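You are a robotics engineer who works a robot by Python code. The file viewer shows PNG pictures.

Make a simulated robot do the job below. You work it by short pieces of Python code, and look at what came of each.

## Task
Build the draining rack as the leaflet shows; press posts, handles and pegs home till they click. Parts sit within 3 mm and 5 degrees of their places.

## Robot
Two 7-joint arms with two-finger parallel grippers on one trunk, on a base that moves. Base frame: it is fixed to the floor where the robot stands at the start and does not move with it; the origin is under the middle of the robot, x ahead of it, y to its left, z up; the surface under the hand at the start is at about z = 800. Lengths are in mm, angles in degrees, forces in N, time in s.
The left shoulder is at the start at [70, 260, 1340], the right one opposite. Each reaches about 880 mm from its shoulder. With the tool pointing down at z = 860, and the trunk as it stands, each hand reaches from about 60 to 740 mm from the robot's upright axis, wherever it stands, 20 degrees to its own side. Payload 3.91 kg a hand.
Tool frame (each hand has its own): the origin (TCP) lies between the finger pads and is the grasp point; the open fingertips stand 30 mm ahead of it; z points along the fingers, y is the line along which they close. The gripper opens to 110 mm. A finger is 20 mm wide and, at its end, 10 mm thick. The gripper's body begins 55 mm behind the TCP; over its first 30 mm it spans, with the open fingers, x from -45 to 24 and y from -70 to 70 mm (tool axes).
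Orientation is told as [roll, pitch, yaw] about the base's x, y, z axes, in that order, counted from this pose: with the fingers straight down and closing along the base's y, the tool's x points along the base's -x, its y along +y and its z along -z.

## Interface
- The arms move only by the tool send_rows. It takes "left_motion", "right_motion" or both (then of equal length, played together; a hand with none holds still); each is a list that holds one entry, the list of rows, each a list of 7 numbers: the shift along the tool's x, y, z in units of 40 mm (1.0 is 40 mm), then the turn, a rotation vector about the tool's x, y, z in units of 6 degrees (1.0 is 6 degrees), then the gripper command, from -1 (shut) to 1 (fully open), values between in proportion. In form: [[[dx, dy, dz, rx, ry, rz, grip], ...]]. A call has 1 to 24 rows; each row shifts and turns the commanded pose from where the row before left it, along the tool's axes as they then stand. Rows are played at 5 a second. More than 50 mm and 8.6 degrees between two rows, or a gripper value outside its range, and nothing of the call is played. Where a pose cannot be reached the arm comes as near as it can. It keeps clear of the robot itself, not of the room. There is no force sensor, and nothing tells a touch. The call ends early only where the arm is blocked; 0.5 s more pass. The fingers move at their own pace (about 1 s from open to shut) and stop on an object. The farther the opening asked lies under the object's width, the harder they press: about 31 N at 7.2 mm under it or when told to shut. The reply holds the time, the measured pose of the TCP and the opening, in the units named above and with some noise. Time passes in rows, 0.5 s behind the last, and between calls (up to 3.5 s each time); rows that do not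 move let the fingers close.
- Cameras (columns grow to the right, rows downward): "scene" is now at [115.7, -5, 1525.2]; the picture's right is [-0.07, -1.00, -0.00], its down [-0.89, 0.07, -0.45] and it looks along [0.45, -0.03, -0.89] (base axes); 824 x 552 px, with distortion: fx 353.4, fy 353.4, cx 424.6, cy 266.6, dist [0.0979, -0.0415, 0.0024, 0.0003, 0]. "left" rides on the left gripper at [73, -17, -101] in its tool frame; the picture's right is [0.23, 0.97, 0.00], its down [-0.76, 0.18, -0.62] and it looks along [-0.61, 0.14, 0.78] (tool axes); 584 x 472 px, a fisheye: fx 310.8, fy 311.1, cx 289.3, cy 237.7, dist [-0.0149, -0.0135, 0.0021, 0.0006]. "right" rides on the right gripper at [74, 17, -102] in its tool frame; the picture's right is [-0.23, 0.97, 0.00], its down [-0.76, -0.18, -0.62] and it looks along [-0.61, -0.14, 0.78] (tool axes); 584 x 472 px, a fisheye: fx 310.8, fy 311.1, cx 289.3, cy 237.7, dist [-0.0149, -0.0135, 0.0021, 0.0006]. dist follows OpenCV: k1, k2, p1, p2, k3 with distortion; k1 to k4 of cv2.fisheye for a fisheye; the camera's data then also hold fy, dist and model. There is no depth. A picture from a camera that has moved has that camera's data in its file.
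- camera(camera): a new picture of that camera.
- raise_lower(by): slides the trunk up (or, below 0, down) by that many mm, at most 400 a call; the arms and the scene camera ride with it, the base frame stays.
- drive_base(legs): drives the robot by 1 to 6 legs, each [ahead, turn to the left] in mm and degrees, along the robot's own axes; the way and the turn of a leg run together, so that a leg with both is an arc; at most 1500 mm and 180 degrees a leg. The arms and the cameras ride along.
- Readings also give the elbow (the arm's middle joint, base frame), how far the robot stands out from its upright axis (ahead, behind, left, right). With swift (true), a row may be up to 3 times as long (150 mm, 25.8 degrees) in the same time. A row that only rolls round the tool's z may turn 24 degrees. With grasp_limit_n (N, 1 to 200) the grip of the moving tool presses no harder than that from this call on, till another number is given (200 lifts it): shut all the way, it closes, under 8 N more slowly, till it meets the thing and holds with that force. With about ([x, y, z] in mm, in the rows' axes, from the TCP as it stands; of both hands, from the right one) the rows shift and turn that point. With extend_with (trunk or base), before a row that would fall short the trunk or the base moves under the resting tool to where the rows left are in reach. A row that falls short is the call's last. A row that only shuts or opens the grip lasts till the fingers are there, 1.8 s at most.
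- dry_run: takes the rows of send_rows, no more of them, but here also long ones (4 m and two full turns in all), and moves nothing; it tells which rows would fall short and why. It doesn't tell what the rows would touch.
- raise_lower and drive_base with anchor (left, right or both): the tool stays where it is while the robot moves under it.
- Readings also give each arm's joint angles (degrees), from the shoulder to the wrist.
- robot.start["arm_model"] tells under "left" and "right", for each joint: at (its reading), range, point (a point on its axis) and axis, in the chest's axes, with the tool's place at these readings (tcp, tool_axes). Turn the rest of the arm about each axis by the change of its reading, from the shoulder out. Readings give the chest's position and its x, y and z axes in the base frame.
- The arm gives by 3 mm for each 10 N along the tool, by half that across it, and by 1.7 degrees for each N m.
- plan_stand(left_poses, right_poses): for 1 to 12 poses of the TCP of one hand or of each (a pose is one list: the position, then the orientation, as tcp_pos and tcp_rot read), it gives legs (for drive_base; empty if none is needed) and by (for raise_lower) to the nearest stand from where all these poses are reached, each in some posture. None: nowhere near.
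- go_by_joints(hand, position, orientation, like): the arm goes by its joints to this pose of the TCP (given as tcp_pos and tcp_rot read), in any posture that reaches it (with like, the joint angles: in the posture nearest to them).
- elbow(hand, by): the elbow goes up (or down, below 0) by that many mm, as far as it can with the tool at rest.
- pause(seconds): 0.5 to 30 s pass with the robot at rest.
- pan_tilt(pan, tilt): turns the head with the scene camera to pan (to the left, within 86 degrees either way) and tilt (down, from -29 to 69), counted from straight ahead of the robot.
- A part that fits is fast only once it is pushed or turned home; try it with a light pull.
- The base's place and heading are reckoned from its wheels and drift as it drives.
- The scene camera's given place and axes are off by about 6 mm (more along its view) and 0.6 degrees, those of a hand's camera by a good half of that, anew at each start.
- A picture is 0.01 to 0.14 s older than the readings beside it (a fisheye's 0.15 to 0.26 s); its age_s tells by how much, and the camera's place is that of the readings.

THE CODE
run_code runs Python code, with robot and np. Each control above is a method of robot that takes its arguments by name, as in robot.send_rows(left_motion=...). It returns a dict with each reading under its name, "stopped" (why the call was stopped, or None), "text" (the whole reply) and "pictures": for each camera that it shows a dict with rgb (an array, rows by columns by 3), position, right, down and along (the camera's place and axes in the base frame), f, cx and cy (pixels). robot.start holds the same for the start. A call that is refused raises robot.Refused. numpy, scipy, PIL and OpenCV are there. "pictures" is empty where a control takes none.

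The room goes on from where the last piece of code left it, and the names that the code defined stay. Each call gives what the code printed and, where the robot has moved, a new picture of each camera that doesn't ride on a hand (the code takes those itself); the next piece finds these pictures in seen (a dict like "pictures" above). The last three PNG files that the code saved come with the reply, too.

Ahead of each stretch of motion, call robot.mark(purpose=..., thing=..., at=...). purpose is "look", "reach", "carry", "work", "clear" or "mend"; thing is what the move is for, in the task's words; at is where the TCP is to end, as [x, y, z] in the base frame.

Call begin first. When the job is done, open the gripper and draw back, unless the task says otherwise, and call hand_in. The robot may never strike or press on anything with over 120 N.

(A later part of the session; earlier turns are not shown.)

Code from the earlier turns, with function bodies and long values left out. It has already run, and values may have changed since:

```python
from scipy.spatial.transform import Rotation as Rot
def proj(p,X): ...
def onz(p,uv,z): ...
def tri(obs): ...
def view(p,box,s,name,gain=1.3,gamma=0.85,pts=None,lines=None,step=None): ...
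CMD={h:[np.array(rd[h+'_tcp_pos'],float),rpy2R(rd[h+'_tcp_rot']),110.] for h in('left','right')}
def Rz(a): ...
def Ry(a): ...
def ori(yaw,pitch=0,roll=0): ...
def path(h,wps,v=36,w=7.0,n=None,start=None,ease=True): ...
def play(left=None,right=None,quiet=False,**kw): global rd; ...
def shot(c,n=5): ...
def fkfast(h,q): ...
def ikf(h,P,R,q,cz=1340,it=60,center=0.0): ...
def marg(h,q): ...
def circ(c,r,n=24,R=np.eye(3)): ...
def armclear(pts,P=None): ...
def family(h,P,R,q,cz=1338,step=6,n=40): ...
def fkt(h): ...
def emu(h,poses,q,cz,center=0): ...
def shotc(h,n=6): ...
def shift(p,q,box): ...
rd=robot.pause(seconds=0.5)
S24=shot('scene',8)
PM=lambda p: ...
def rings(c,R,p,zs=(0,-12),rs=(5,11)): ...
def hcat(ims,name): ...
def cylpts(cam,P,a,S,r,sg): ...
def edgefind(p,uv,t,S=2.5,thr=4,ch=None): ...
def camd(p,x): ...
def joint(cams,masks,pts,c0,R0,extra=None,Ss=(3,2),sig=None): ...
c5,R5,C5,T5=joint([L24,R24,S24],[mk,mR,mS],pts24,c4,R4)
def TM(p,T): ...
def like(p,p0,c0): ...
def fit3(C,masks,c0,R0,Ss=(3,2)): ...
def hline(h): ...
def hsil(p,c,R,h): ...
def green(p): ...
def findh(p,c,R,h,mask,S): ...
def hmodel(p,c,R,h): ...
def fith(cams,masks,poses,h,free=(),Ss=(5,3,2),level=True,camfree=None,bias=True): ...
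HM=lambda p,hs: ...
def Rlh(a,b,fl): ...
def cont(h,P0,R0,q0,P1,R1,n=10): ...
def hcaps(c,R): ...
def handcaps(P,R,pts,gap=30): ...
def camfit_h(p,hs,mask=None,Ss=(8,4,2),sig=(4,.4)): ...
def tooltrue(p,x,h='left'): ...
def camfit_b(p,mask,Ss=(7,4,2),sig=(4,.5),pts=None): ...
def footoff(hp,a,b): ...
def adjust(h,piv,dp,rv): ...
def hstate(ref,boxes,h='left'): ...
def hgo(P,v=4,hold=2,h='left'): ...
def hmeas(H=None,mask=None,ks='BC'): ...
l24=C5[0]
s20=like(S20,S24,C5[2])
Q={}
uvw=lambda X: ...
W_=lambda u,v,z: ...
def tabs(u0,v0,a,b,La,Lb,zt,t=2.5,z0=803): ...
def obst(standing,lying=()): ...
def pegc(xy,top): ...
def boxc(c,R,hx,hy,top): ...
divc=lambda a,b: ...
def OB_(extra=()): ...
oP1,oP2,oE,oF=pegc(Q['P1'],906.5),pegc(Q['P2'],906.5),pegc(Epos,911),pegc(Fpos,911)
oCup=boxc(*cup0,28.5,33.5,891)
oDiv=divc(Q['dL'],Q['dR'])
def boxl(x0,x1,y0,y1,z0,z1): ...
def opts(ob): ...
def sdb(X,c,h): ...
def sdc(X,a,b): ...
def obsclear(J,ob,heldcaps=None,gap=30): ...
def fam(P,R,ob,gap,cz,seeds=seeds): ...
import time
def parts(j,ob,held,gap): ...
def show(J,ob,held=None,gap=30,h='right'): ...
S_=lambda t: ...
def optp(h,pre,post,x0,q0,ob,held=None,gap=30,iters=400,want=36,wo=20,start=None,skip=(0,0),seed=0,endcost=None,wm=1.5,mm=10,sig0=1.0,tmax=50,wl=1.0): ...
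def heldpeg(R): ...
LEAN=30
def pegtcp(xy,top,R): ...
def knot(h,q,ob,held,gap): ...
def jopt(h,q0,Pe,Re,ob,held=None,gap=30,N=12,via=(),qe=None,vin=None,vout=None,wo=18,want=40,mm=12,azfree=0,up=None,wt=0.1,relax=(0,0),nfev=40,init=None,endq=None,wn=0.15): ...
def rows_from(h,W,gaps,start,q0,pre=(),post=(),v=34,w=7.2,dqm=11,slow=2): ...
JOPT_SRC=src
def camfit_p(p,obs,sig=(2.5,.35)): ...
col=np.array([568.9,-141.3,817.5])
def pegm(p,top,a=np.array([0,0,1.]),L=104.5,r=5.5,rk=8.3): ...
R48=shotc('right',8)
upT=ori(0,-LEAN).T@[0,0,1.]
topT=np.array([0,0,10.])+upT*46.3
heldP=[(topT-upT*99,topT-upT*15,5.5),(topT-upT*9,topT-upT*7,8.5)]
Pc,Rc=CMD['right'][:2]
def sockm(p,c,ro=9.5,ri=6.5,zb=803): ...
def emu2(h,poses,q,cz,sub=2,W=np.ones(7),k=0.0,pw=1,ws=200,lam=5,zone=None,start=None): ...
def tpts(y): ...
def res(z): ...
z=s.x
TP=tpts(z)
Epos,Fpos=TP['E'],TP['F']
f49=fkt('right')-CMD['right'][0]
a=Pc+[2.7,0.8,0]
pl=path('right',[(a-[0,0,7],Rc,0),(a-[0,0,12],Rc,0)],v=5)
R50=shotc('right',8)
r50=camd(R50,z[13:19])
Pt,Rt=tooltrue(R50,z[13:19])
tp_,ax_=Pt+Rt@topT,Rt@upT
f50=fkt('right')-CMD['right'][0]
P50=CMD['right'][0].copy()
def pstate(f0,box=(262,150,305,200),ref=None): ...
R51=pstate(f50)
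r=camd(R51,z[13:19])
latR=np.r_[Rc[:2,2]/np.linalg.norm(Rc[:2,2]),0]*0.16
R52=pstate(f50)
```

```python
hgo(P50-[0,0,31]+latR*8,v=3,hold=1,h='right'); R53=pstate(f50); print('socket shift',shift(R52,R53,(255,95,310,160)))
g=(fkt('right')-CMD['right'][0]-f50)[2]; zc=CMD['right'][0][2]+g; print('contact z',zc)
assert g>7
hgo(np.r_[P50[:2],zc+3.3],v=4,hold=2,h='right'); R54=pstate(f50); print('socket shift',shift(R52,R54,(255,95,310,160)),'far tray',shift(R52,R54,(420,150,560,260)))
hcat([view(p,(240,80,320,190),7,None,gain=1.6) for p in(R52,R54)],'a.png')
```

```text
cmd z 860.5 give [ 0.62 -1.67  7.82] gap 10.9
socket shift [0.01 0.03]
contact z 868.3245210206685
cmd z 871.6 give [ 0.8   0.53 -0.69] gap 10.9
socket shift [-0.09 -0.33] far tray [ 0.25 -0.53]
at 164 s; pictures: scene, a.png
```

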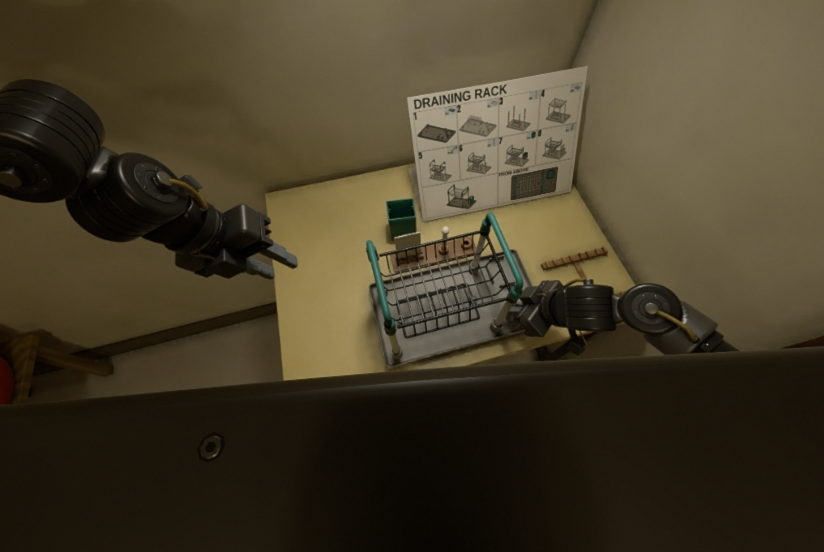

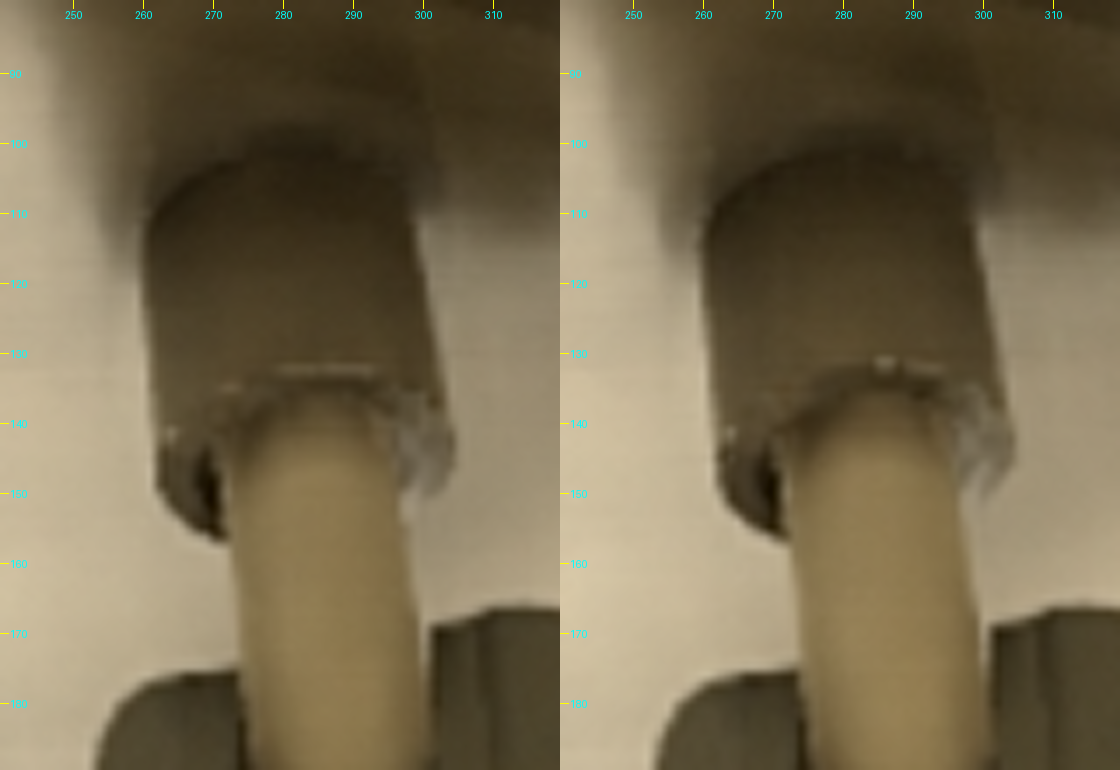

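```python
print('table shift',shift(R52,R54,(5,30,95,210)),'leaflet',shift(R52,R54,(30,270,140,330)))
CZ=1415; qr=np.array(rd['right_joint angles']); print(qr,armclear(fkfast('right',qr)[2]+[0,0,CZ]))
Rs_=CMD['right'][1]; Ps=np.r_[P50[:2],zc+0.5]
oE=pegc(Epos,906.5); oF=pegc(Fpos,906.5)
oTab=[(TP['nr']-[0,0,4],TP['nl']-[0,0,4],4),(TP['fr']-[0,0,4],TP['fl']-[0,0,4],4),(TP['ln']-[0,0,4],TP['lf']-[0,0,4],4),(TP['rn']-[0,0,4],TP['rf']-[0,0,4],4)]
oSF=[(Fpos-[0,0,12],Fpos-[0,0,7],10)]; oCol2=[(np.r_[col[:2],805],np.r_[col[:2],808],13)]
Rk1=ori(110,-LEAN); Pk1=pegtcp(Q['P1'],906.8,Rk1); hov1=Pk1-Rk1[:,2]*72
ob1=OB_([oP1,oCup,oDiv,oE,oTab])
ret=Ps-Rs_[:,2]*30; q_r=ikf('right',ret,Rs_,qr,CZ)[0]; print('after retreat',q_r.round(0),armclear(fkfast('right',q_r)[2]+[0,0,CZ]))
for q,pts in family('right',Ps,Rs_,qr,CZ,step=6,n=6): print(q.round(0),pts[3].round(0),round(armclear(pts)))
def both(h,pl,q0,ob,held,gap,skip=(0,0)):
    for kw in(dict(),dict(k=1.5,pw=3),dict(k=3,pw=3)):
        J=emu2(h,pl,q0,CZ,**kw); print('  ',kw,'wall',[round(armclear(j[2])) for j in J],'marg',round(min(marg(h,j[3]) for j in J)),'obs',obsclear(J[skip[0]:len(J)-skip[1]],ob,held,gap).min().round(),'e',round(max(j[4] for j in J),1),J[-1][3].round(0))
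```

```text
table shift [ 0.33 -0.89] leaflet [-0.19  0.25]
[ -0.2  39.1 -33.2 109.5 -42.2 -42.   43.7] 23.31456260918469
after retreat [ -1.  43. -32. 115. -45. -42.  49.] 6.253596500898141
[ 14.  48. -60. 110. -27. -38.  52.] [ 150. -525. 1155.] -27
[ 11.  47. -55. 110. -29. -38.  50.] [ 141. -521. 1148.] -20
[  9.  46. -51. 109. -32. -39.  49.] [ 131. -515. 1141.] -13
[  6.  45. -46. 109. -34. -39.  47.] [ 121. -509. 1134.] -5
[  4.  43. -42. 109. -36. -40.  46.] [ 112. -502. 1126.] 3
[  1.  41. -37. 109. -39. -41.  44.] [ 102. -495. 1118.] 13
[ -1.  39. -33. 109. -41. -41.  43.] [  93. -486. 1111.] 24
[ -2.  37. -29. 109. -44. -42.  41.] [  84. -476. 1103.] 35
[ -4.  35. -25. 109. -46. -43.  39.] [  75. -464. 1095.] 48
[ -6.  32. -21. 108. -49. -44.  37.] [  67. -452. 1088.] 61
[ -7.  30. -17. 108. -52. -45.  35.] [  60. -439. 1081.] 76
[ -8.  27. -13. 108. -55. -46.  33.] [  54. -425. 1074.] 91
[ -9.  24.  -9. 108. -57. -47.  32.] [  48. -410. 1067.] 106
at 164 s; pictures: none, as the robot has not moved
```

```python
t0=time.time()
fw=np.r_[Rs_[:2,2]/np.linalg.norm(Rs_[:2,2]),0]
ret=Ps-fw*34+[0,0,12]
qe=ikf('right',hov1,Rk1,np.array([64,16,-100,52,-52,22,20.]),CZ)[0]; print(qe.round(0))
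for nm,qs in(('as is',qr),('tucked',ikf('right',Ps,Rs_,np.array([-7,29,-16,108,-52,-45,34.]),CZ)[0])):
    q_r=ikf('right',ret,Rs_,qs,CZ)[0]
    QC,WC,az=jopt('right',q_r,hov1,Rk1,ob1,None,30,N=18,via=[[-5,30,-20,98,-30,-15,32],[15,31,-33,75,-30,8,28],[42,28,-58,55,-48,18,20]],qe=qe,vout=Rk1[:,2],wo=20,want=56,mm=20,relax=(10,16),nfev=80,q4m=42)
    plC=rows_from('right',WC,[26,30,30,30,30,30],[Ps,Rs_,26],qs,pre=[(ret,Rs_)]); print(nm,len(plC)); both('right',plC,qs,ob1,None,30,skip=(2,0))
    globals()['pl_'+nm.replace(' ','')]=(plC,QC,WC,qs)
show(emu('right',plC,qs,CZ),ob1,None,30); print(time.time()-t0)
```

```text
[  69.   15. -102.   51.  -55.   24.   18.]
cost 60.7 daz 0.0 L 388.0 wall 54 obs 12 marg 20 qend [ 66.  14. -90.  46. -64.  17.   9.]
as is 27
   {} wall [16, 4, 19, 40, 62, 81, 90, 82, 72, 64, 59, 56, 54, 54, 54, 55, 66, 85, 96, 103, 113, 121, 131, 139, 146, 152, 155] marg 20 obs 11.0 e 0.0 [ 66.  14. -90.  46. -64.  17.   9.]
   {'k': 1.5, 'pw': 3} wall [15, 3, 18, 38, 59, 77, 86, 77, 67, 59, 54, 51, 50, 51, 52, 53, 64, 83, 94, 101, 111, 119, 129, 137, 144, 150, 153] marg 22 obs 11.0 e 0.0 [ 67.  15. -93.  47. -62.  19.  11.]
   {'k': 3, 'pw': 3} wall [15, 2, 17, 36, 57, 74, 82, 72, 62, 55, 50, 47, 47, 48, 49, 51, 63, 82, 92, 99, 109, 117, 127, 135, 142, 148, 151] marg 22 obs 11.0 e 0.0 [ 67.  15. -95.  48. -61.  20.  13.]
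cost 124.9 daz -0.0 L 355.0 wall 74 obs 4 marg 14 qend [ 63.  13. -81.  42. -70.  11.   3.]
tucked 28
   {} wall [72, 61, 73, 86, 102, 112, 114, 118, 124, 128, 124, 122, 112, 97, 86, 85, 90, 92, 96, 104, 109, 114, 120, 129, 138, 150, 158, 162] marg 14 obs -1.0 e 0.0 [ 63.  13. -80.  42. -70.  11.   3.]
   {'k': 1.5, 'pw': 3} wall [70, 58, 69, 81, 96, 105, 106, 111, 116, 120, 119, 116, 106, 92, 81, 80, 86, 94, 99, 100, 103, 108, 114, 123, 133, 145, 153, 157] marg 18 obs -1.0 e 0.0 [ 65.  14. -86.  44. -66.  15.   7.]
   {'k': 3, 'pw': 3} wall [69, 56, 65, 76, 90, 98, 99, 103, 109, 113, 112, 110, 101, 88, 77, 76, 82, 91, 95, 96, 99, 103, 110, 118, 129, 141, 150, 154] marg 20 obs -1.0 e 0.0 [ 66.  15. -91.  46. -64.  18.  10.]
[ 360. -232.  873.] [ -8.  30. -15. 110. -53. -44.  36.] 0.0 m 31 [  51. -445. 1084.] w 72 fing 5 148
[ 343. -248.  881.] [-12.  33. -13. 113. -53. -43.  38.] 0.0 m 31 [  33. -460. 1095.] w 61 fing 13 150
[ 332. -253.  883.] [-17.  32. -10. 115. -47. -43.  37.] 0.0 m 29 [   2. -455. 1096.] w 73 fing 21 150
[ 329. -254.  889.] [-21.  30.  -7. 117. -42. -41.  36.] 0.0 m 27 [ -22. -446. 1097.] w 86 fing 20 151
[ 341. -240.  898.] [-22.  27.  -6. 117. -38. -37.  35.] 0.0 m 27 [ -29. -431. 1091.] w 102 fing 8 154
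[ 368. -231.  908.] [-20.  25.  -5. 114. -36. -32.  35.] 0.0 m 30 [ -21. -419. 1083.] w 112 fing -1 158
[ 399. -236.  916.] [-18.  24.  -4. 111. -35. -27.  35.] 0.0 m 33 [  -6. -415. 1077.] w 113 fing 9 162
[ 430. -236.  924.] [-15.  23.  -3. 107. -34. -20.  34.] 0.0 m 37 [  10. -407. 1070.] w 118 body 25 166
[ 458. -232.  930.] [-12.  21.  -3. 102. -33. -12.  32.] 0.0 m 42 [  27. -397. 1063.] w 124 body 34 171
[ 486. -228.  936.] [ -8.  20.  -3.  95. -33.  -3.  30.] 0.0 m 43 [  50. -389. 1059.] w 127 cam 23 175
[ 513. -222.  942.] [ -3.  19.  -4.  88. -34.   6.  28.] 0.0 m 42 [  80. -384. 1056.] w 124 cam 20 179
[ 534. -208.  947.] [  2.  19.  -6.  80. -37.  15.  26.] 0.0 m 42 [ 113. -381. 1058.] w 122 cam 28 182
[ 547. -193.  949.] [  8.  20. -10.  72. -41.  22.  24.] 0.0 m 43 [ 149. -384. 1065.] w 111 fing 28 185
[ 555. -182.  951.] [ 14.  22. -15.  64. -46.  28.  22.] 0.0 m 38 [ 187. -391. 1078.] w 97 fing 27 186
[ 559. -173.  952.] [ 21.  23. -22.  57. -51.  33.  19.] 0.0 m 33 [ 222. -397. 1096.] w 86 fing 27 187
[ 561. -166.  952.] [ 27.  24. -30.  51. -55.  36.  17.] 0.0 m 29 [ 255. -400. 1115.] w 85 fing 28 188
[ 564. -160.  953.] [ 33.  25. -37.  47. -58.  38.  14.] 0.0 m 26 [ 283. -400. 1134.] w 90 body 30 188
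[ 566. -155.  953.] [ 38.  25. -44.  44. -60.  38.  11.] 0.0 m 24 [ 305. -398. 1151.] w 92 body 28 189
[ 567. -151.  953.] [ 42.  24. -50.  43. -61.  37.   9.] 0.0 m 23 [ 324. -394. 1167.] w 96 body 27 189
[ 569. -147.  952.] [ 46.  24. -55.  42. -62.  36.   7.] 0.0 m 22 [ 339. -389. 1181.] w 104 body 25 189
[ 571. -142.  951.] [ 49.  23. -59.  42. -63.  33.   6.] 0.0 m 21 [ 352. -383. 1193.] w 109 body 23 189
[ 573. -138.  949.] [ 52.  22. -64.  42. -64.  30.   4.] 0.0 m 20 [ 364. -376. 1204.] w 114 body 21 188
[ 575. -134.  946.] [ 55.  21. -67.  42. -65.  27.   3.] 0.0 m 19 [ 374. -367. 1215.] w 120 body 19 188
[ 576. -130.  942.] [ 57.  19. -71.  42. -66.  23.   2.] 0.0 m 18 [ 384. -357. 1225.] w 129 body 18 187
[ 576. -127.  939.] [ 59.  17. -74.  42. -67.  19.   2.] 0.0 m 17 [ 393. -345. 1234.] w 138 body 17 186
[ 574. -125.  936.] [ 61.  15. -77.  42. -68.  15.   2.] 0.0 m 16 [ 400. -332. 1243.] w 150 body 16 184
[ 572. -123.  934.] [ 63.  14. -79.  42. -69.  12.   3.] 0.0 m 15 [ 405. -322. 1248.] w 158 body 15 183
[ 571. -123.  933.] [ 63.  13. -80.  42. -70.  11.   3.] 0.0 m 14 [ 407. -318. 1250.] w 162 body 14 182
20.311157703399658
at 164 s; pictures: none, as the robot has not moved
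```

```python
src=JOPT_SRC.replace("if up is not None:","Km=[K((Qq[i]+Qq[i+1])/2) for i in range(N)]; wm_=np.minimum(wos,np.r_[min(wos[0],k0[3].min()),wos[:-1]]); r.append(np.maximum(0,wm_[:,None]-np.array([k[3] for k in Km])).ravel()/1.5)\n        if up is not None:")
exec(src); JOPT_SRC2=src
t0=time.time()
Rret=Rz(-10)@Ry(0)@Rs_; Rret=ori(37,-33); fw2=Rz(40)@[1,0,0.]
ret=Ps-fw2*32+[0,0,4]
q_r=emu('right',path('right',[(ret,Rret,28)],start=[Ps,Rs_,24],v=8),qr,CZ)[-1][3]; print(q_r.round(0),armclear(fkfast('right',q_r)[2]+[0,0,CZ]))
QC,WC,az=jopt('right',q_r,hov1,Rk1,ob1,None,30,init=pl_asis[1],vout=Rk1[:,2],wo=20,want=52,mm=19,relax=(12,16),nfev=80,q4m=42,wl=0.4)
plC=rows_from('right',WC,[26,30,30,30,30,30],[Ps,Rs_,24],qr,pre=[(ret,Rret)]); print(len(plC)); both('right',plC,qr,ob1,None,30,skip=(2,0))
show(emu('right',plC,qr,CZ),ob1,None,30); print(time.time()-t0)
```

```text
[-11.  41. -30. 114. -28. -42.  39.] 23.201709364643648
cost 61.9 daz 0.0 L 371.0 wall 51 obs 12 marg 20 qend [ 66.  14. -90.  46. -64.  17.   9.]
26
   {} wall [22, 22, 33, 50, 65, 74, 69, 60, 55, 52, 50, 51, 51, 51, 52, 63, 82, 92, 99, 109, 118, 129, 138, 146, 152, 155] marg 20 obs 9.0 e 0.0 [ 66.  14. -90.  46. -64.  17.   9.]
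   {'k': 1.5, 'pw': 3} wall [22, 21, 32, 48, 62, 70, 65, 57, 51, 48, 47, 47, 48, 49, 51, 62, 81, 90, 98, 107, 116, 126, 136, 144, 150, 153] marg 21 obs 9.0 e 0.0 [ 66.  15. -92.  47. -63.  19.  11.]
   {'k': 3, 'pw': 3} wall [21, 20, 30, 46, 60, 67, 61, 53, 47, 44, 43, 44, 46, 47, 49, 61, 79, 89, 96, 105, 114, 124, 134, 142, 148, 152] marg 23 obs 9.0 e 0.0 [ 67.  15. -94.  48. -61.  20.  12.]
[ 361. -228.  870.] [ -3.  40. -32. 110. -38. -41.  42.] 0.0 m 34 [  79. -490. 1113.] w 22 fing 6 153
[ 347. -240.  872.] [ -9.  41. -30. 113. -30. -42.  40.] 0.0 m 31 [  49. -497. 1119.] w 22 fing 6 152
[ 339. -247.  874.] [-15.  40. -29. 115. -20. -43.  35.] 0.0 m 29 [  20. -491. 1118.] w 33 fing 9 149
[ 334. -252.  876.] [-19.  38. -28. 116.  -9. -44.  28.] 0.0 m 28 [  -7. -480. 1115.] w 50 fing 12 146
[ 329. -266.  885.] [-24.  36. -26. 118.   2. -42.  21.] 0.0 m 26 [ -34. -471. 1117.] w 64 fing 19 145
[ 338. -279.  899.] [-27.  35. -24. 118.   8. -37.  18.] 0.0 m 26 [ -49. -465. 1119.] w 72 fing 21 149
[ 366. -279.  913.] [-25.  35. -23. 117.   7. -31.  20.] 0.0 m 27 [ -37. -468. 1116.] w 68 fing 21 155
[ 396. -271.  921.] [-21.  36. -24. 113.   3. -24.  25.] 0.0 m 31 [ -14. -471. 1111.] w 59 fing 20 162
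[ 426. -258.  924.] [-15.  36. -25. 109.  -2. -18.  29.] 0.0 m 35 [  14. -472. 1105.] w 54 body 30 167
[ 455. -243.  924.] [-10.  35. -26. 103.  -6. -11.  32.] 0.0 m 41 [  45. -468. 1099.] w 50 body 21 171
[ 484. -227.  923.] [ -3.  34. -28.  96. -11.  -4.  33.] 0.0 m 48 [  79. -462. 1094.] w 49 fing 28 175
[ 512. -210.  920.] [  4.  33. -30.  88. -17.   4.  34.] 0.0 m 56 [ 118. -454. 1092.] w 50 fing 20 178
[ 536. -193.  918.] [ 11.  32. -34.  80. -23.  12.  33.] 0.0 m 55 [ 161. -444. 1096.] w 50 fing 20 181
[ 554. -178.  917.] [ 19.  31. -38.  71. -29.  18.  31.] 0.0 m 54 [ 202. -436. 1105.] w 50 fing 25 183
[ 563. -168.  919.] [ 26.  30. -43.  65. -35.  22.  29.] 0.0 m 49 [ 237. -431. 1120.] w 52 body 22 184
[ 569. -162.  922.] [ 32.  29. -48.  60. -41.  26.  27.] 0.0 m 43 [ 269. -426. 1138.] w 63 body 22 185
[ 573. -156.  925.] [ 39.  28. -54.  55. -46.  28.  24.] 0.0 m 38 [ 299. -417. 1157.] w 82 body 22 186
[ 575. -151.  928.] [ 44.  27. -60.  50. -50.  30.  22.] 0.0 m 34 [ 325. -406. 1175.] w 92 body 22 186
[ 577. -146.  931.] [ 49.  25. -66.  47. -54.  30.  20.] 0.0 m 30 [ 347. -394. 1193.] w 99 body 22 187
[ 577. -141.  934.] [ 54.  23. -72.  45. -57.  30.  17.] 0.0 m 27 [ 366. -380. 1210.] w 109 body 22 187
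[ 577. -137.  936.] [ 57.  21. -76.  44. -59.  28.  16.] 0.0 m 25 [ 380. -368. 1224.] w 118 body 21 187
[ 576. -132.  937.] [ 60.  19. -80.  43. -61.  26.  14.] 0.0 m 23 [ 391. -355. 1237.] w 128 body 20 187
[ 574. -128.  938.] [ 62.  17. -84.  44. -63.  24.  12.] 0.0 m 21 [ 400. -344. 1247.] w 138 body 18 186
[ 573. -125.  937.] [ 64.  16. -87.  45. -64.  21.  11.] 0.0 m 20 [ 406. -335. 1255.] w 146 body 16 186
[ 571. -123.  934.] [ 65.  15. -89.  46. -64.  18.  10.] 0.0 m 20 [ 409. -328. 1259.] w 152 body 15 185
[ 571. -123.  933.] [ 66.  14. -90.  46. -64.  17.   9.] 0.0 m 20 [ 411. -324. 1261.] w 155 body 14 185
13.826674699783325
at 164 s; pictures: none, as the robot has not moved
```

```python
play(right=[[Ps,Rs_,0]],quiet=True)
robot.mark(purpose='clear',thing='peg',at=ret.round(1).tolist())
play(right=[[Ps,Rs_,24]],quiet=True)
robot.mark(purpose='reach',thing='peg',at=Pk1.round(1).tolist())
play(right=plC+[plC[-1]]*2)
R55=shotc('right',8); S55=shot('scene',8)
view(R55,(0,0,584,330),2.5,'a.png',lines=pegm(R55,Q['P1'])+PM(R55)+pegm(R55,np.r_[Epos[:2],906.5])+[proj(R55,circ(Q['c1'],rr)) for rr in(7.5,12.8)])
s55=like(S55,S24,C5[2]); view(s55,(420,200,560,340),7,'b.png',gain=1.6,lines=pegm(s55,np.r_[Epos[:2],906.5])+pegm(s55,Q['P1']))
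```

```text
right [ 571.55 -123.01  931.21] [  0.26 -30.45 110.  ] gap 29.9 err [ 0.63 -0.31 -1.61] [0.34 0.35 0.13] q [65.2, 14.1, -88.3, 44.9, -65.4, 16.5, 8.0] elb [412.2, -323.7, 1255.9]
 t 171.5 chest [0.2, 0.9, 1413.9] stopped None
at 172 s; pictures: scene, a.png, b.png
```

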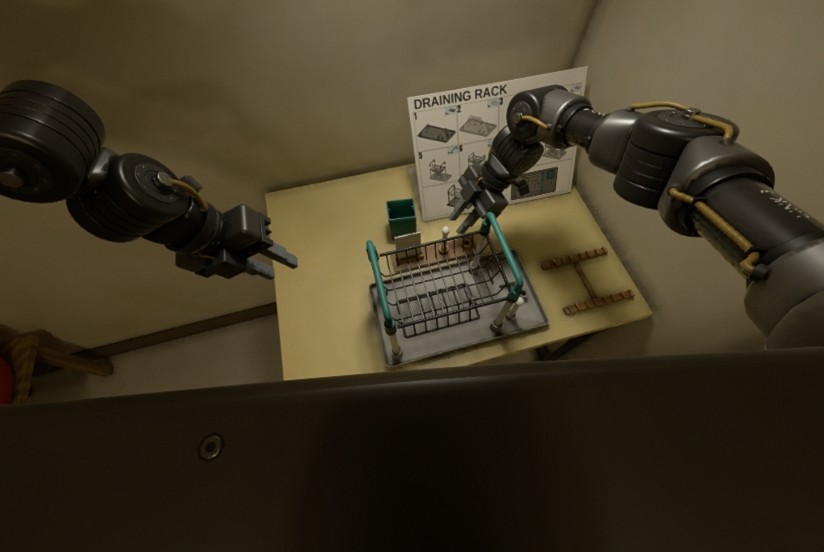

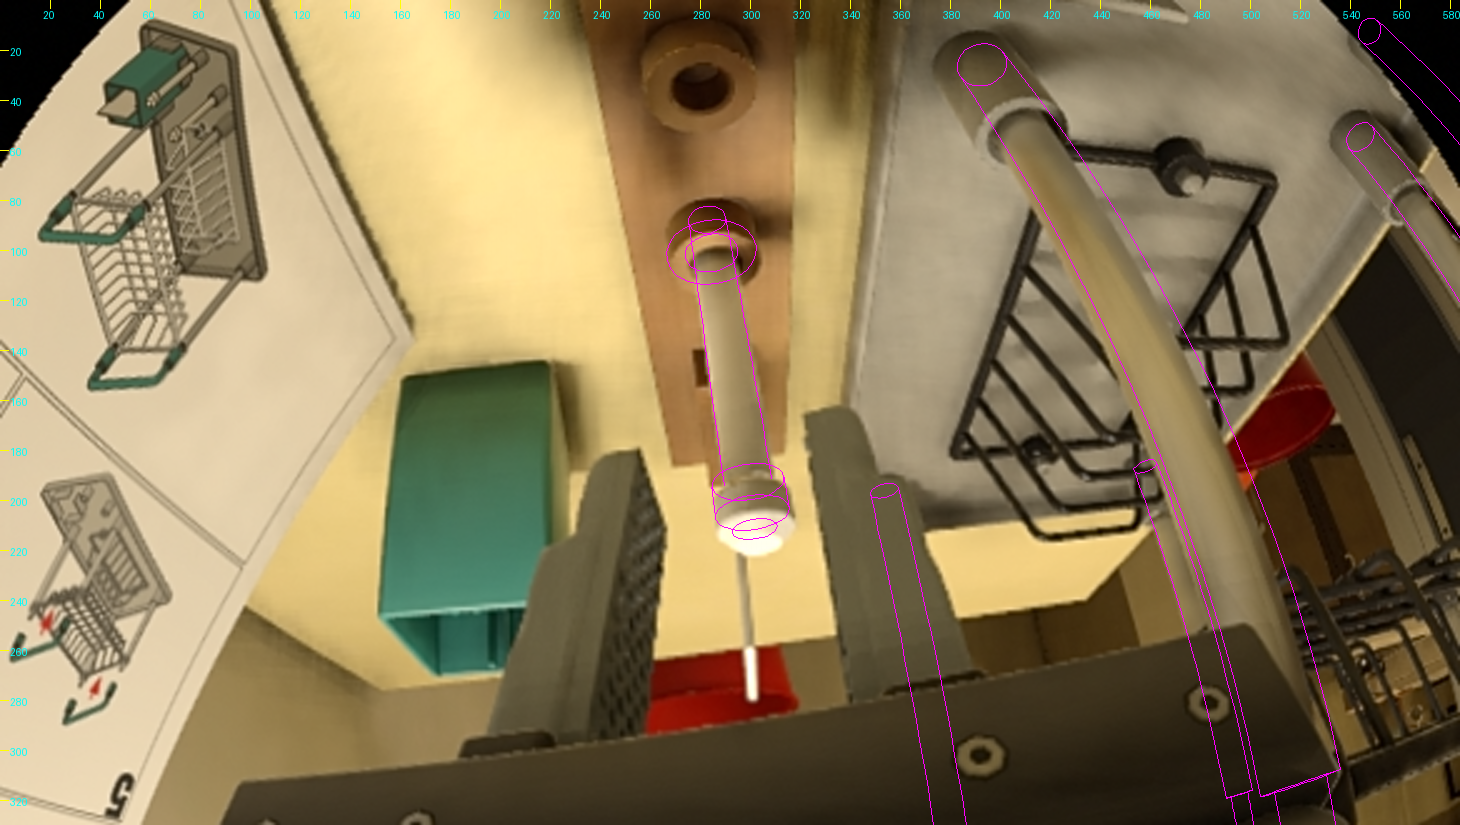

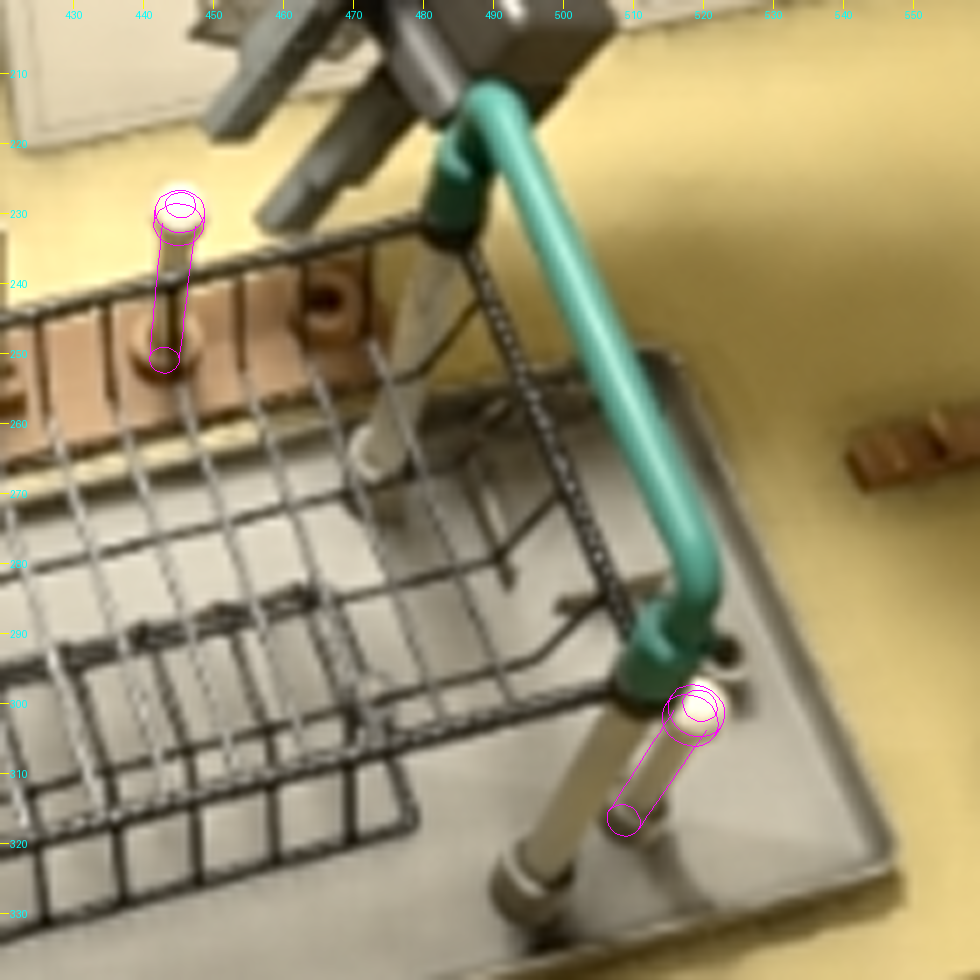

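```python
hcat([view(R55,(250,5,330,290),4.5,None,gain=1.25),view(R55,(365,5,435,75),8,None,gain=1.5),view(R55,(525,35,584,100),8,None,gain=1.5)],'a.png')
view(R55,(140,135,235,280),8,'b.png',gain=1.3)
view(R55,(5,0,115,165),7,'c.png',gain=1.3)
```

```text
at 172 s; pictures: a.png, b.png, c.png
```

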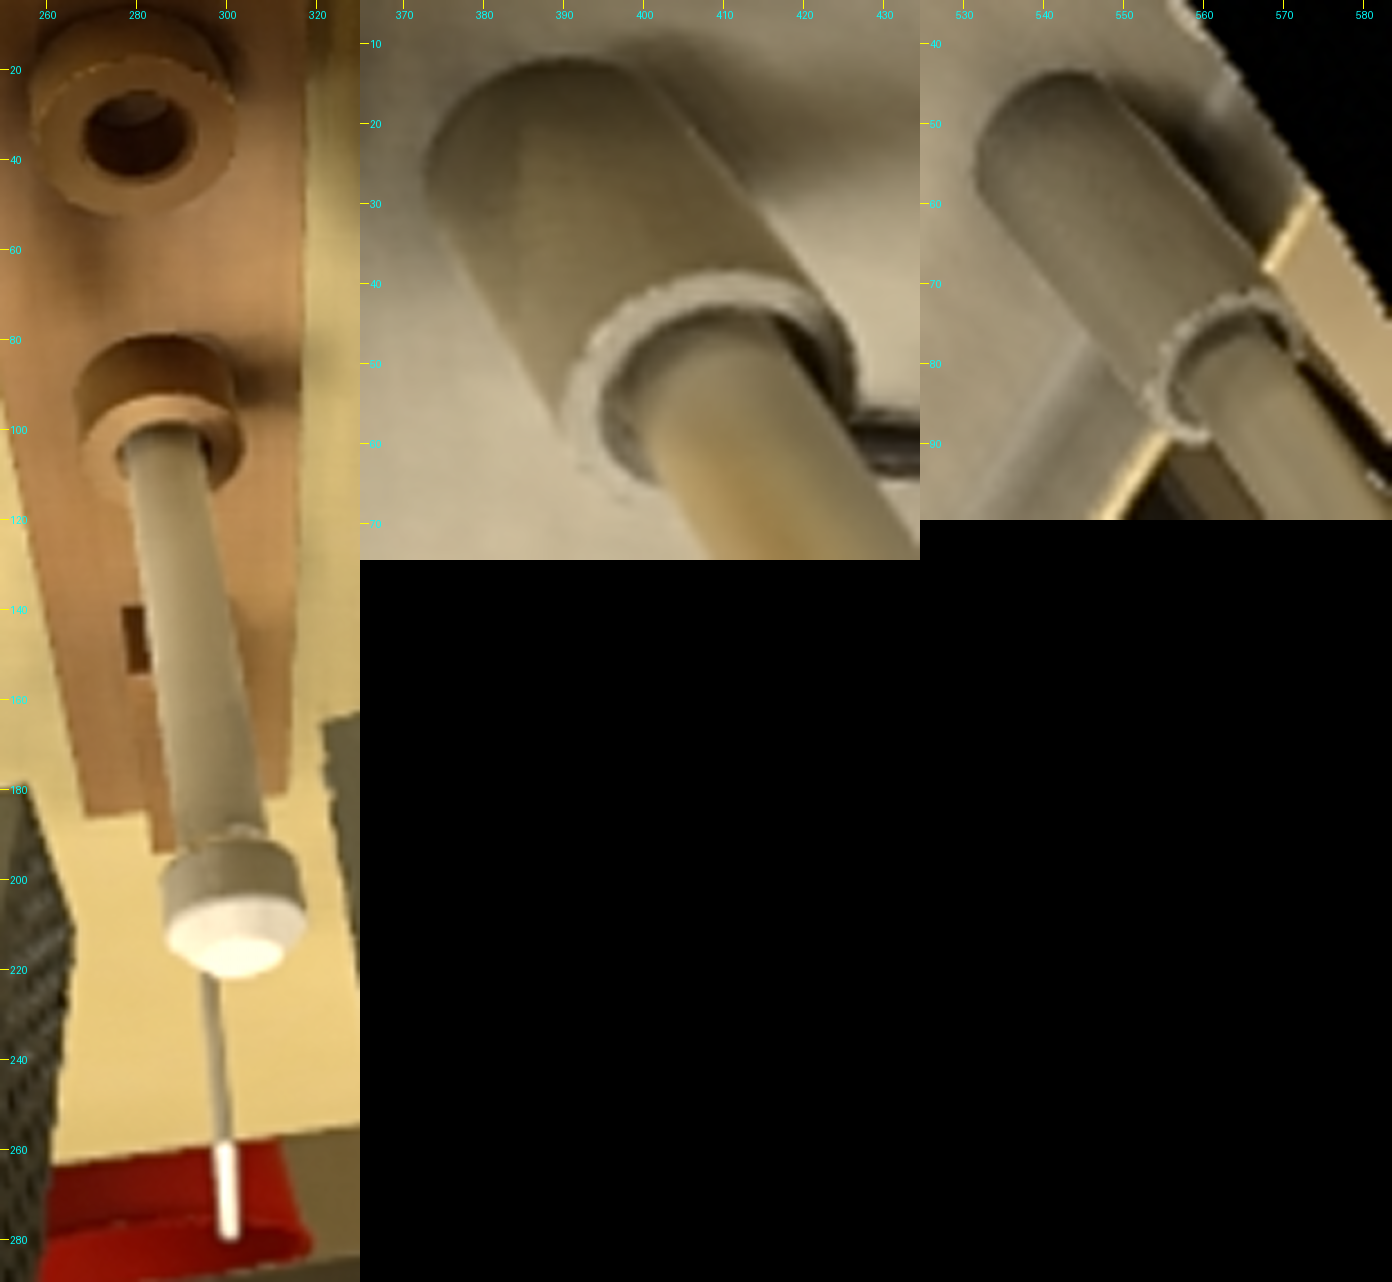

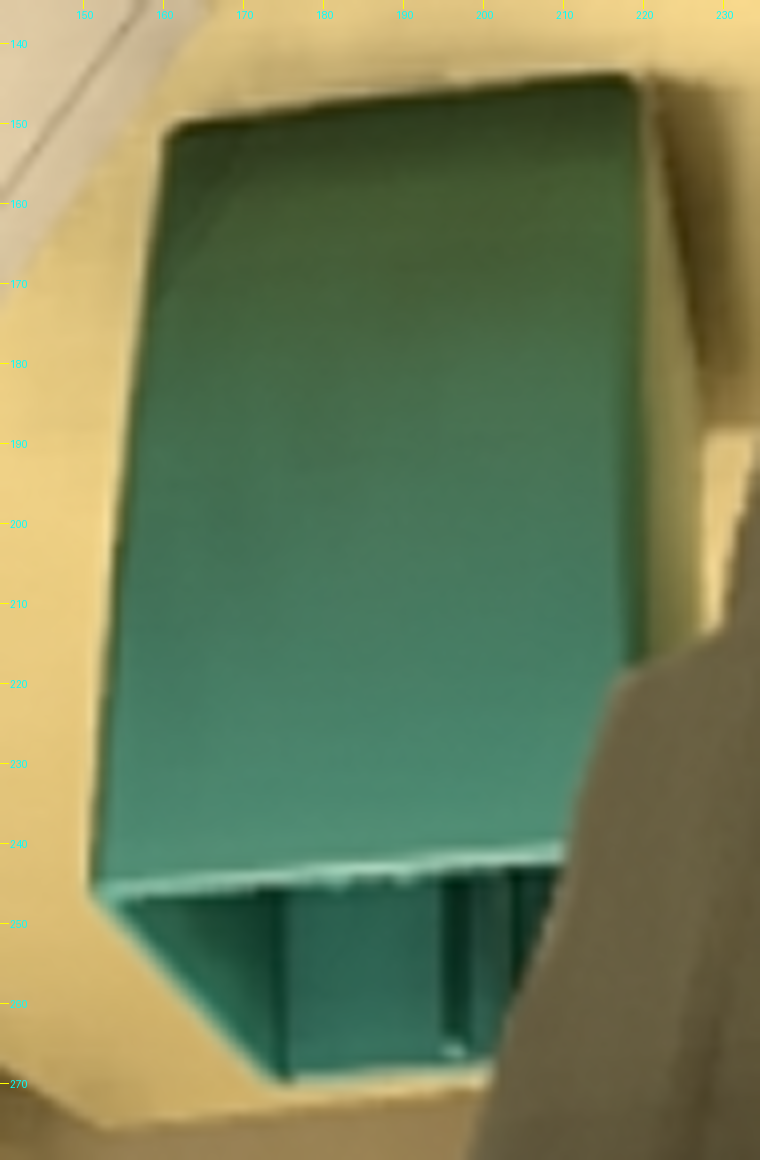

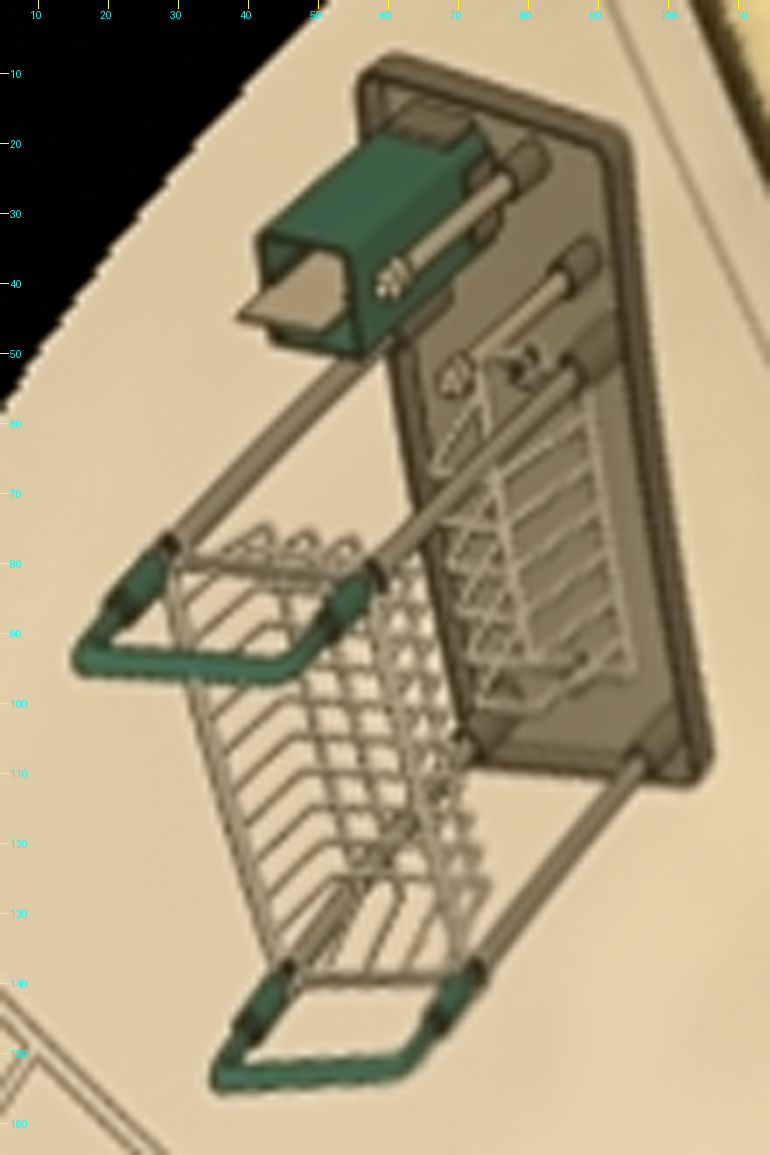

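```python
CZ=1414; qr=np.array(rd['right_joint angles'])
x=camfit_p(R55,[(TP['kC'],(408.3,53.8),.5),(TP['kB'],(562.8,80.5),.6),(np.array([568.9,-141.8,817.3]),(280.0,34.8),1.2),(Q['c1'],(285.8,104.5),1.2),(Q['P1']+[0,0,.4],(302.2,217.2),1.)]); x55=x; r55=camd(R55,x); Pt,Rt=tooltrue(R55,x); offR=Pt-CMD['right'][0]; print('true-cmd',offR)
top,e=tri([(r55,np.array([302.2,217.2])),(l24,np.array([132.6,139.5])),(s20,np.array([445.4,228.6]))]); print(top,e)
col1=onz(r55,np.array([[285.8,104.0]]),817.3); print(col1)
print('divider',proj(r55,np.array([Q['dR'],Q['dL']])))
Rg=Rot.from_rotvec(np.radians(-x[3:])).as_matrix()@ori(110,-LEAN); Pgt=pegtcp(top,top[2]-0.5,Rk1); Pg=Pgt-offR
pa=path('right',[(Pg,Rg,26)],v=20); Ja=emu('right',pa,qr,CZ); obp=OB_([oCup,oDiv,oE]); show([(j[0]+offR,)+tuple(j[1:]) for j in Ja],obp,None,28)
```

```text
camfit [-0.03 -2.2  -0.51 -0.2  -0.02 -0.16] res [ 1.7  0.2 -0.4 -0.  -2.2  1.2 -1.   0.1 -0.3 -1.5]
true-cmd [ 0.29 -2.31 -0.9 ]
[556.32 -83.95 907.29] [array([ 0.6, -0.7]), array([-0.5, -0.1]), array([-0.1,  0.1])]
[556.32 -84.86 817.3 ]
divider [[298.44 259.62]
 [299.99 279.95]]
[ 570. -122.  926.] [ 65.  14. -89.  44. -65.  16.   8.] 0.0 m 19 [ 410. -319. 1255.] w 160 body 13 185
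[ 567. -115.  914.] [ 64.  12. -89.  42. -64.  17.   7.] 0.0 m 20 [ 408. -309. 1249.] w 171 body 13 186
[ 564. -106.  900.] [ 63.  10. -91.  39. -62.  18.   6.] 0.0 m 22 [ 406. -294. 1242.] w 185 body 13 186
[561. -97. 885.] [ 62.   7. -92.  34. -61.  19.   5.] 0.0 m 23 [ 404. -277. 1234.] w 202 body 13 187
[559. -92. 875.] [ 61.   5. -94.  31. -60.  21.   5.] 0.0 m 24 [ 402. -264. 1230.] w 216 body 15 187
[558. -89. 870.] [ 61.   4. -95.  29. -59.  22.   4.] 0.0 m 25 [ 400. -256. 1227.] w 223 body 16 188
at 172 s; pictures: none, as the robot has not moved
```

```python
play(right=pa+[pa[-1]])
R56=shotc('right',8); Pc,Rc=CMD['right'][:2]; topT1=np.array([0,0,10.])+upT*45.5
view(R56,(200,60,400,310),4.5,'a.png',gain=1.4,lines=pegm(R56,Pc+Rc@topT1,Rc@upT)+[proj(R56,circ(Pc+Rc@(topT1-upT*90),rr)) for rr in(7.5,12.8)])
```

```text
right [557.62 -84.95 870.88] [ -0.13 -30.33 110.32] gap 26.8 err [-0.11  1.39 -0.48] [ 0.15 -0.01  0.09] q [60.8, 4.3, -94.6, 29.5, -58.9, 21.8, 4.4] elb [400.8, -255.1, 1227.5]
 t 173.4 chest [0.2, 1.1, 1413.9] stopped None
at 173 s; pictures: scene, a.png
```

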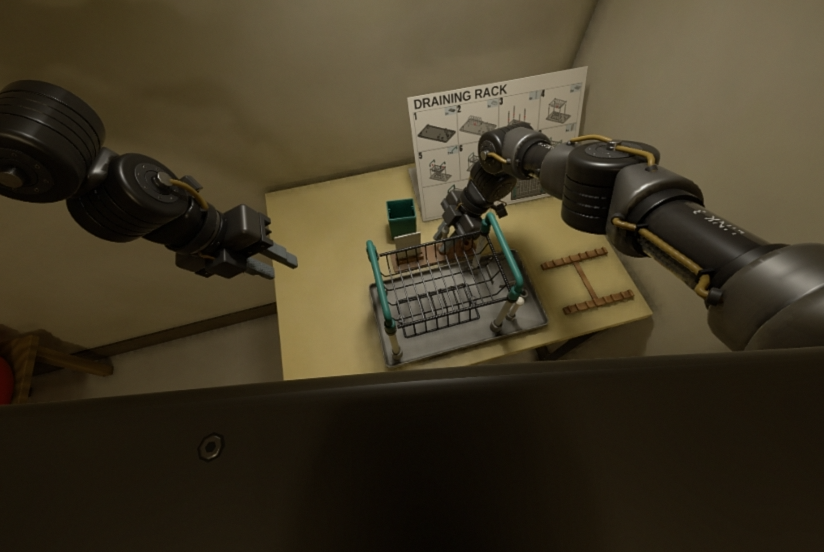

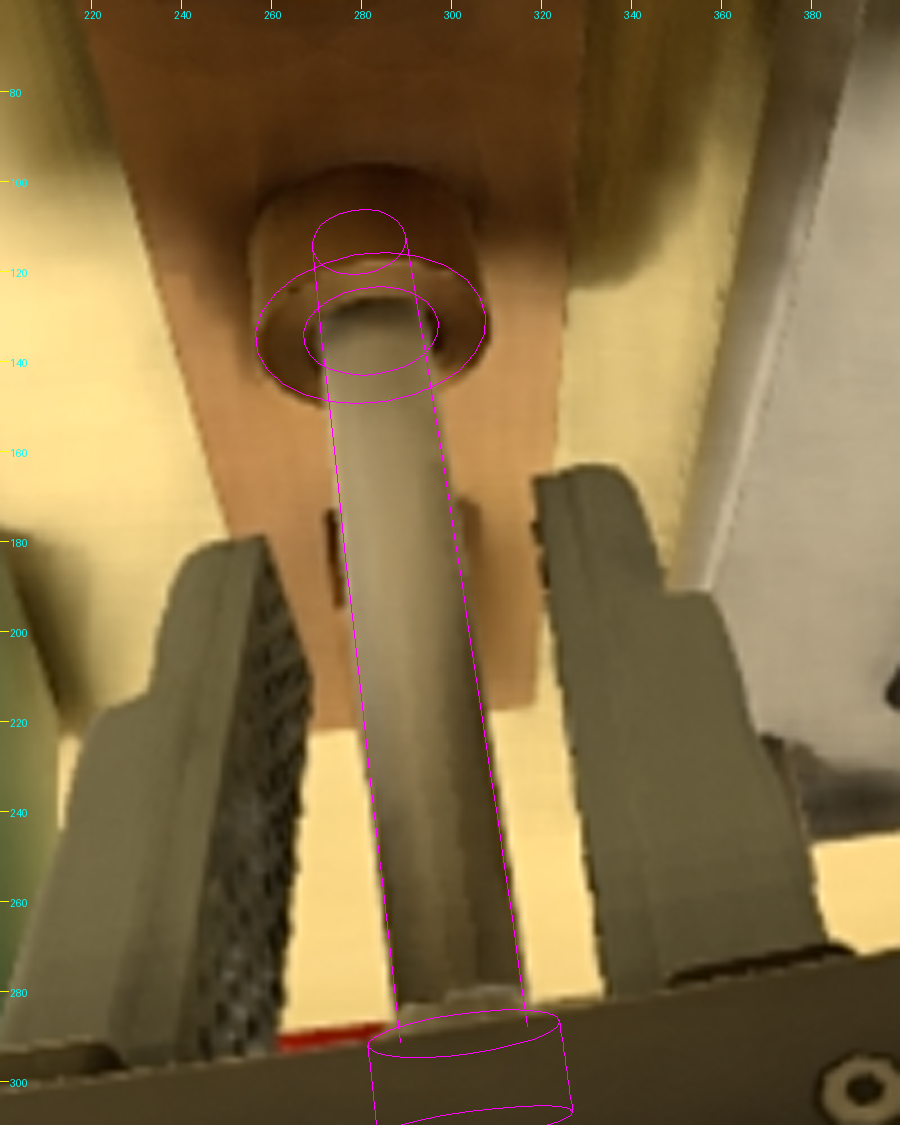

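```python
play(right=[[Pc,Rc,0]])
R57=shotc('right',8); qr=np.array(rd['right_joint angles']); print('peg vs first',shift(R48,R57,(255,110,312,165)))
RF=ori(42,-LEAN); hF=Fpos+[0,0,12+104.5]-RF@topT+[1.3,1.0,0.3]
obc=OB_([oCup,oDiv,oE,oTab,oCol2,[(Fpos-[0,0,15],Fpos-[0,0,12],10)]])
lift=Pc+[0,0,26]; ql_=ikf('right',lift,Rc,qr,CZ)[0]
t0=time.time()
QD,WD,az=jopt('right',ql_,hF,RF,obc,heldP,12,N=18,via=[[58,18,-80,42,-58,28,10],[35,28,-48,55,-42,26,22],[8,29,-25,82,-32,0,30]],qe=np.array([-5,30,-15,106,-52,-42,40.]),vin=np.array([0,-.4,.9]),vout=np.array([-.8,0,-.6]),up=upT,wo=16,want=58,mm=21,relax=(13,8),azfree=1.5,nfev=80,wt=0.06,q4m=40,wl=0.4)
plD=rows_from('right',WD,[0,0],[Pc,Rc,0],qr,pre=[(lift,Rc)]); JD=emu('right',plD,qr,CZ); show(JD,obc,heldP,12); both('right',plD,qr,obc,heldP,12,skip=(0,1))
print([round(np.degrees(np.arccos(min(1,(p[1]@upT)[2])))) for p in plD],'foot z',[round((p[0]+p[1]@(topT-104.5*upT))[2]) for p in plD],time.time()-t0)
```

```text
right [557.6  -84.97 870.65] [ -0.09 -30.32 110.3 ] gap 10.8 err [-0.13  1.37 -0.71] [0.13 0.02 0.09] q [60.8, 4.2, -94.8, 29.3, -58.9, 21.9, 4.3] elb [400.8, -255.1, 1227.5]
 t 174.2 chest [0.2, 1.0, 1413.9] stopped None
peg vs first [ 0.15 -0.64]
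cost 84.6 daz -2.2 L 269.0 wall 56 obs 13 marg 21 qend [ -0.  31. -12. 108. -62. -45.  48.]
[558. -86. 882.] [ 61.   6. -92.  34. -60.  19.   5.] 0.0 m 24 [ 402. -270. 1231.] w 209 body 14 185
[560. -90. 903.] [ 62.  10. -88.  41. -62.  16.   7.] 0.0 m 22 [ 404. -296. 1237.] w 184 body 13 184
[ 571. -119.  917.] [ 62.  14. -87.  40. -62.  22.   3.] 0.0 m 22 [ 403. -322. 1242.] w 159 body 15 187
[ 566. -140.  924.] [ 61.  18. -85.  41. -62.  28.   0.] 0.0 m 22 [ 395. -346. 1237.] w 136 body 21 188
[ 558. -155.  928.] [ 59.  21. -82.  41. -62.  34.  -1.] 0.0 m 22 [ 384. -366. 1230.] w 119 body 33 190
[ 550. -166.  932.] [ 57.  23. -80.  41. -62.  39.  -1.] 0.0 m 22 [ 373. -382. 1221.] w 106 fing 28 190
[ 543. -176.  935.] [ 54.  25. -76.  41. -62.  44.  -1.] 0.0 m 22 [ 360. -395. 1211.] w 95 fing 22 190
[ 537. -184.  938.] [ 51.  27. -73.  41. -62.  47.   0.] 0.0 m 22 [ 348. -405. 1200.] w 88 fing 17 190
[ 533. -190.  939.] [ 47.  28. -68.  41. -61.  50.   2.] 0.0 m 23 [ 333. -413. 1188.] w 76 fing 16 190
[ 530. -194.  939.] [ 44.  29. -63.  41. -60.  52.   4.] 0.0 m 24 [ 319. -418. 1175.] w 67 fing 17 189
[ 528. -197.  938.] [ 40.  29. -56.  41. -60.  53.   6.] 0.0 m 24 [ 303. -421. 1161.] w 62 fing 18 189
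[ 526. -200.  937.] [ 34.  29. -47.  43. -60.  51.   8.] 0.0 m 24 [ 281. -424. 1144.] w 59 fing 18 189
[ 523. -204.  936.] [ 28.  29. -38.  47. -59.  47.  10.] 0.0 m 25 [ 254. -425. 1126.] w 59 table 18 189
[ 517. -209.  934.] [ 21.  28. -26.  53. -58.  41.  14.] 0.0 m 26 [ 218. -426. 1106.] w 58 table 16 188
[ 509. -215.  931.] [ 12.  27. -16.  63. -54.  31.  18.] 0.0 m 30 [ 173. -423. 1087.] w 69 table 18 187
[ 499. -220.  928.] [  5.  25.  -9.  73. -50.  22.  22.] 0.0 m 34 [ 132. -417. 1074.] w 81 table 22 185
[ 490. -225.  925.] [ -0.  24.  -6.  81. -46.  13.  25.] 0.0 m 38 [  99. -412. 1067.] w 89 held 25 182
[ 481. -229.  922.] [ -4.  23.  -4.  88. -42.   3.  27.] 0.0 m 42 [  75. -409. 1065.] w 100 held 29 178
[ 473. -233.  920.] [ -7.  23.  -3.  94. -40.  -6.  28.] 0.0 m 44 [  58. -406. 1064.] w 108 body 29 174
[ 464. -237.  918.] [ -9.  23.  -4. 100. -38. -16.  28.] 0.0 m 44 [  47. -406. 1064.] w 111 body 26 168
[ 456. -242.  915.] [ -9.  24.  -5. 103. -38. -25.  30.] 0.0 m 41 [  45. -410. 1066.] w 107 body 26 162
[ 448. -247.  913.] [ -9.  25.  -6. 106. -40. -33.  32.] 0.0 m 38 [  49. -417. 1069.] w 100 body 27 156
[ 439. -252.  910.] [ -7.  27.  -8. 108. -44. -40.  36.] 0.0 m 36 [  60. -428. 1074.] w 87 held 25 152
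[ 428. -257.  907.] [ -4.  29. -10. 109. -53. -44.  42.] 0.0 m 31 [  78. -442. 1081.] w 70 held 24 151
[ 420. -259.  904.] [ -2.  31. -11. 108. -59. -45.  46.] 0.0 m 25 [  92. -449. 1086.] w 59 held 17 152
[ 416. -260.  903.] [ -0.  31. -12. 108. -62. -45.  48.] 0.0 m 22 [  98. -452. 1088.] w 55 held 14 153
   {} wall [209, 184, 159, 136, 119, 106, 95, 88, 76, 68, 63, 60, 59, 56, 66, 78, 87, 96, 101, 103, 99, 92, 79, 62, 52, 48] marg 22 obs 13.0 e 0.0 [  0.  33. -14. 108. -61. -44.  49.]
   {'k': 1.5, 'pw': 3} wall [209, 183, 158, 135, 118, 104, 92, 85, 77, 69, 64, 61, 52, 49, 57, 66, 74, 78, 81, 81, 76, 68, 55, 40, 30, 26] marg 22 obs 13.0 e 0.0 [  2.  37. -21. 108. -56. -42.  52.]
   {'k': 3, 'pw': 3} wall [209, 183, 158, 134, 116, 102, 90, 82, 76, 70, 66, 56, 48, 44, 50, 57, 63, 66, 67, 65, 60, 52, 39, 25, 16, 12] marg 22 obs 13.0 e 0.0 [  4.  40. -25. 109. -53. -41.  53.]
[0, 2, 7, 13, 20, 26, 32, 37, 42, 47, 51, 55, 58, 59, 58, 54, 49, 44, 38, 31, 25, 18, 11, 5, 2, 0] foot z [815, 836, 852, 860, 867, 874, 881, 887, 893, 897, 901, 903, 905, 904, 899, 892, 885, 877, 870, 863, 857, 851, 846, 841, 838, 836] 44.2623336315155
at 174 s; pictures: scene
```

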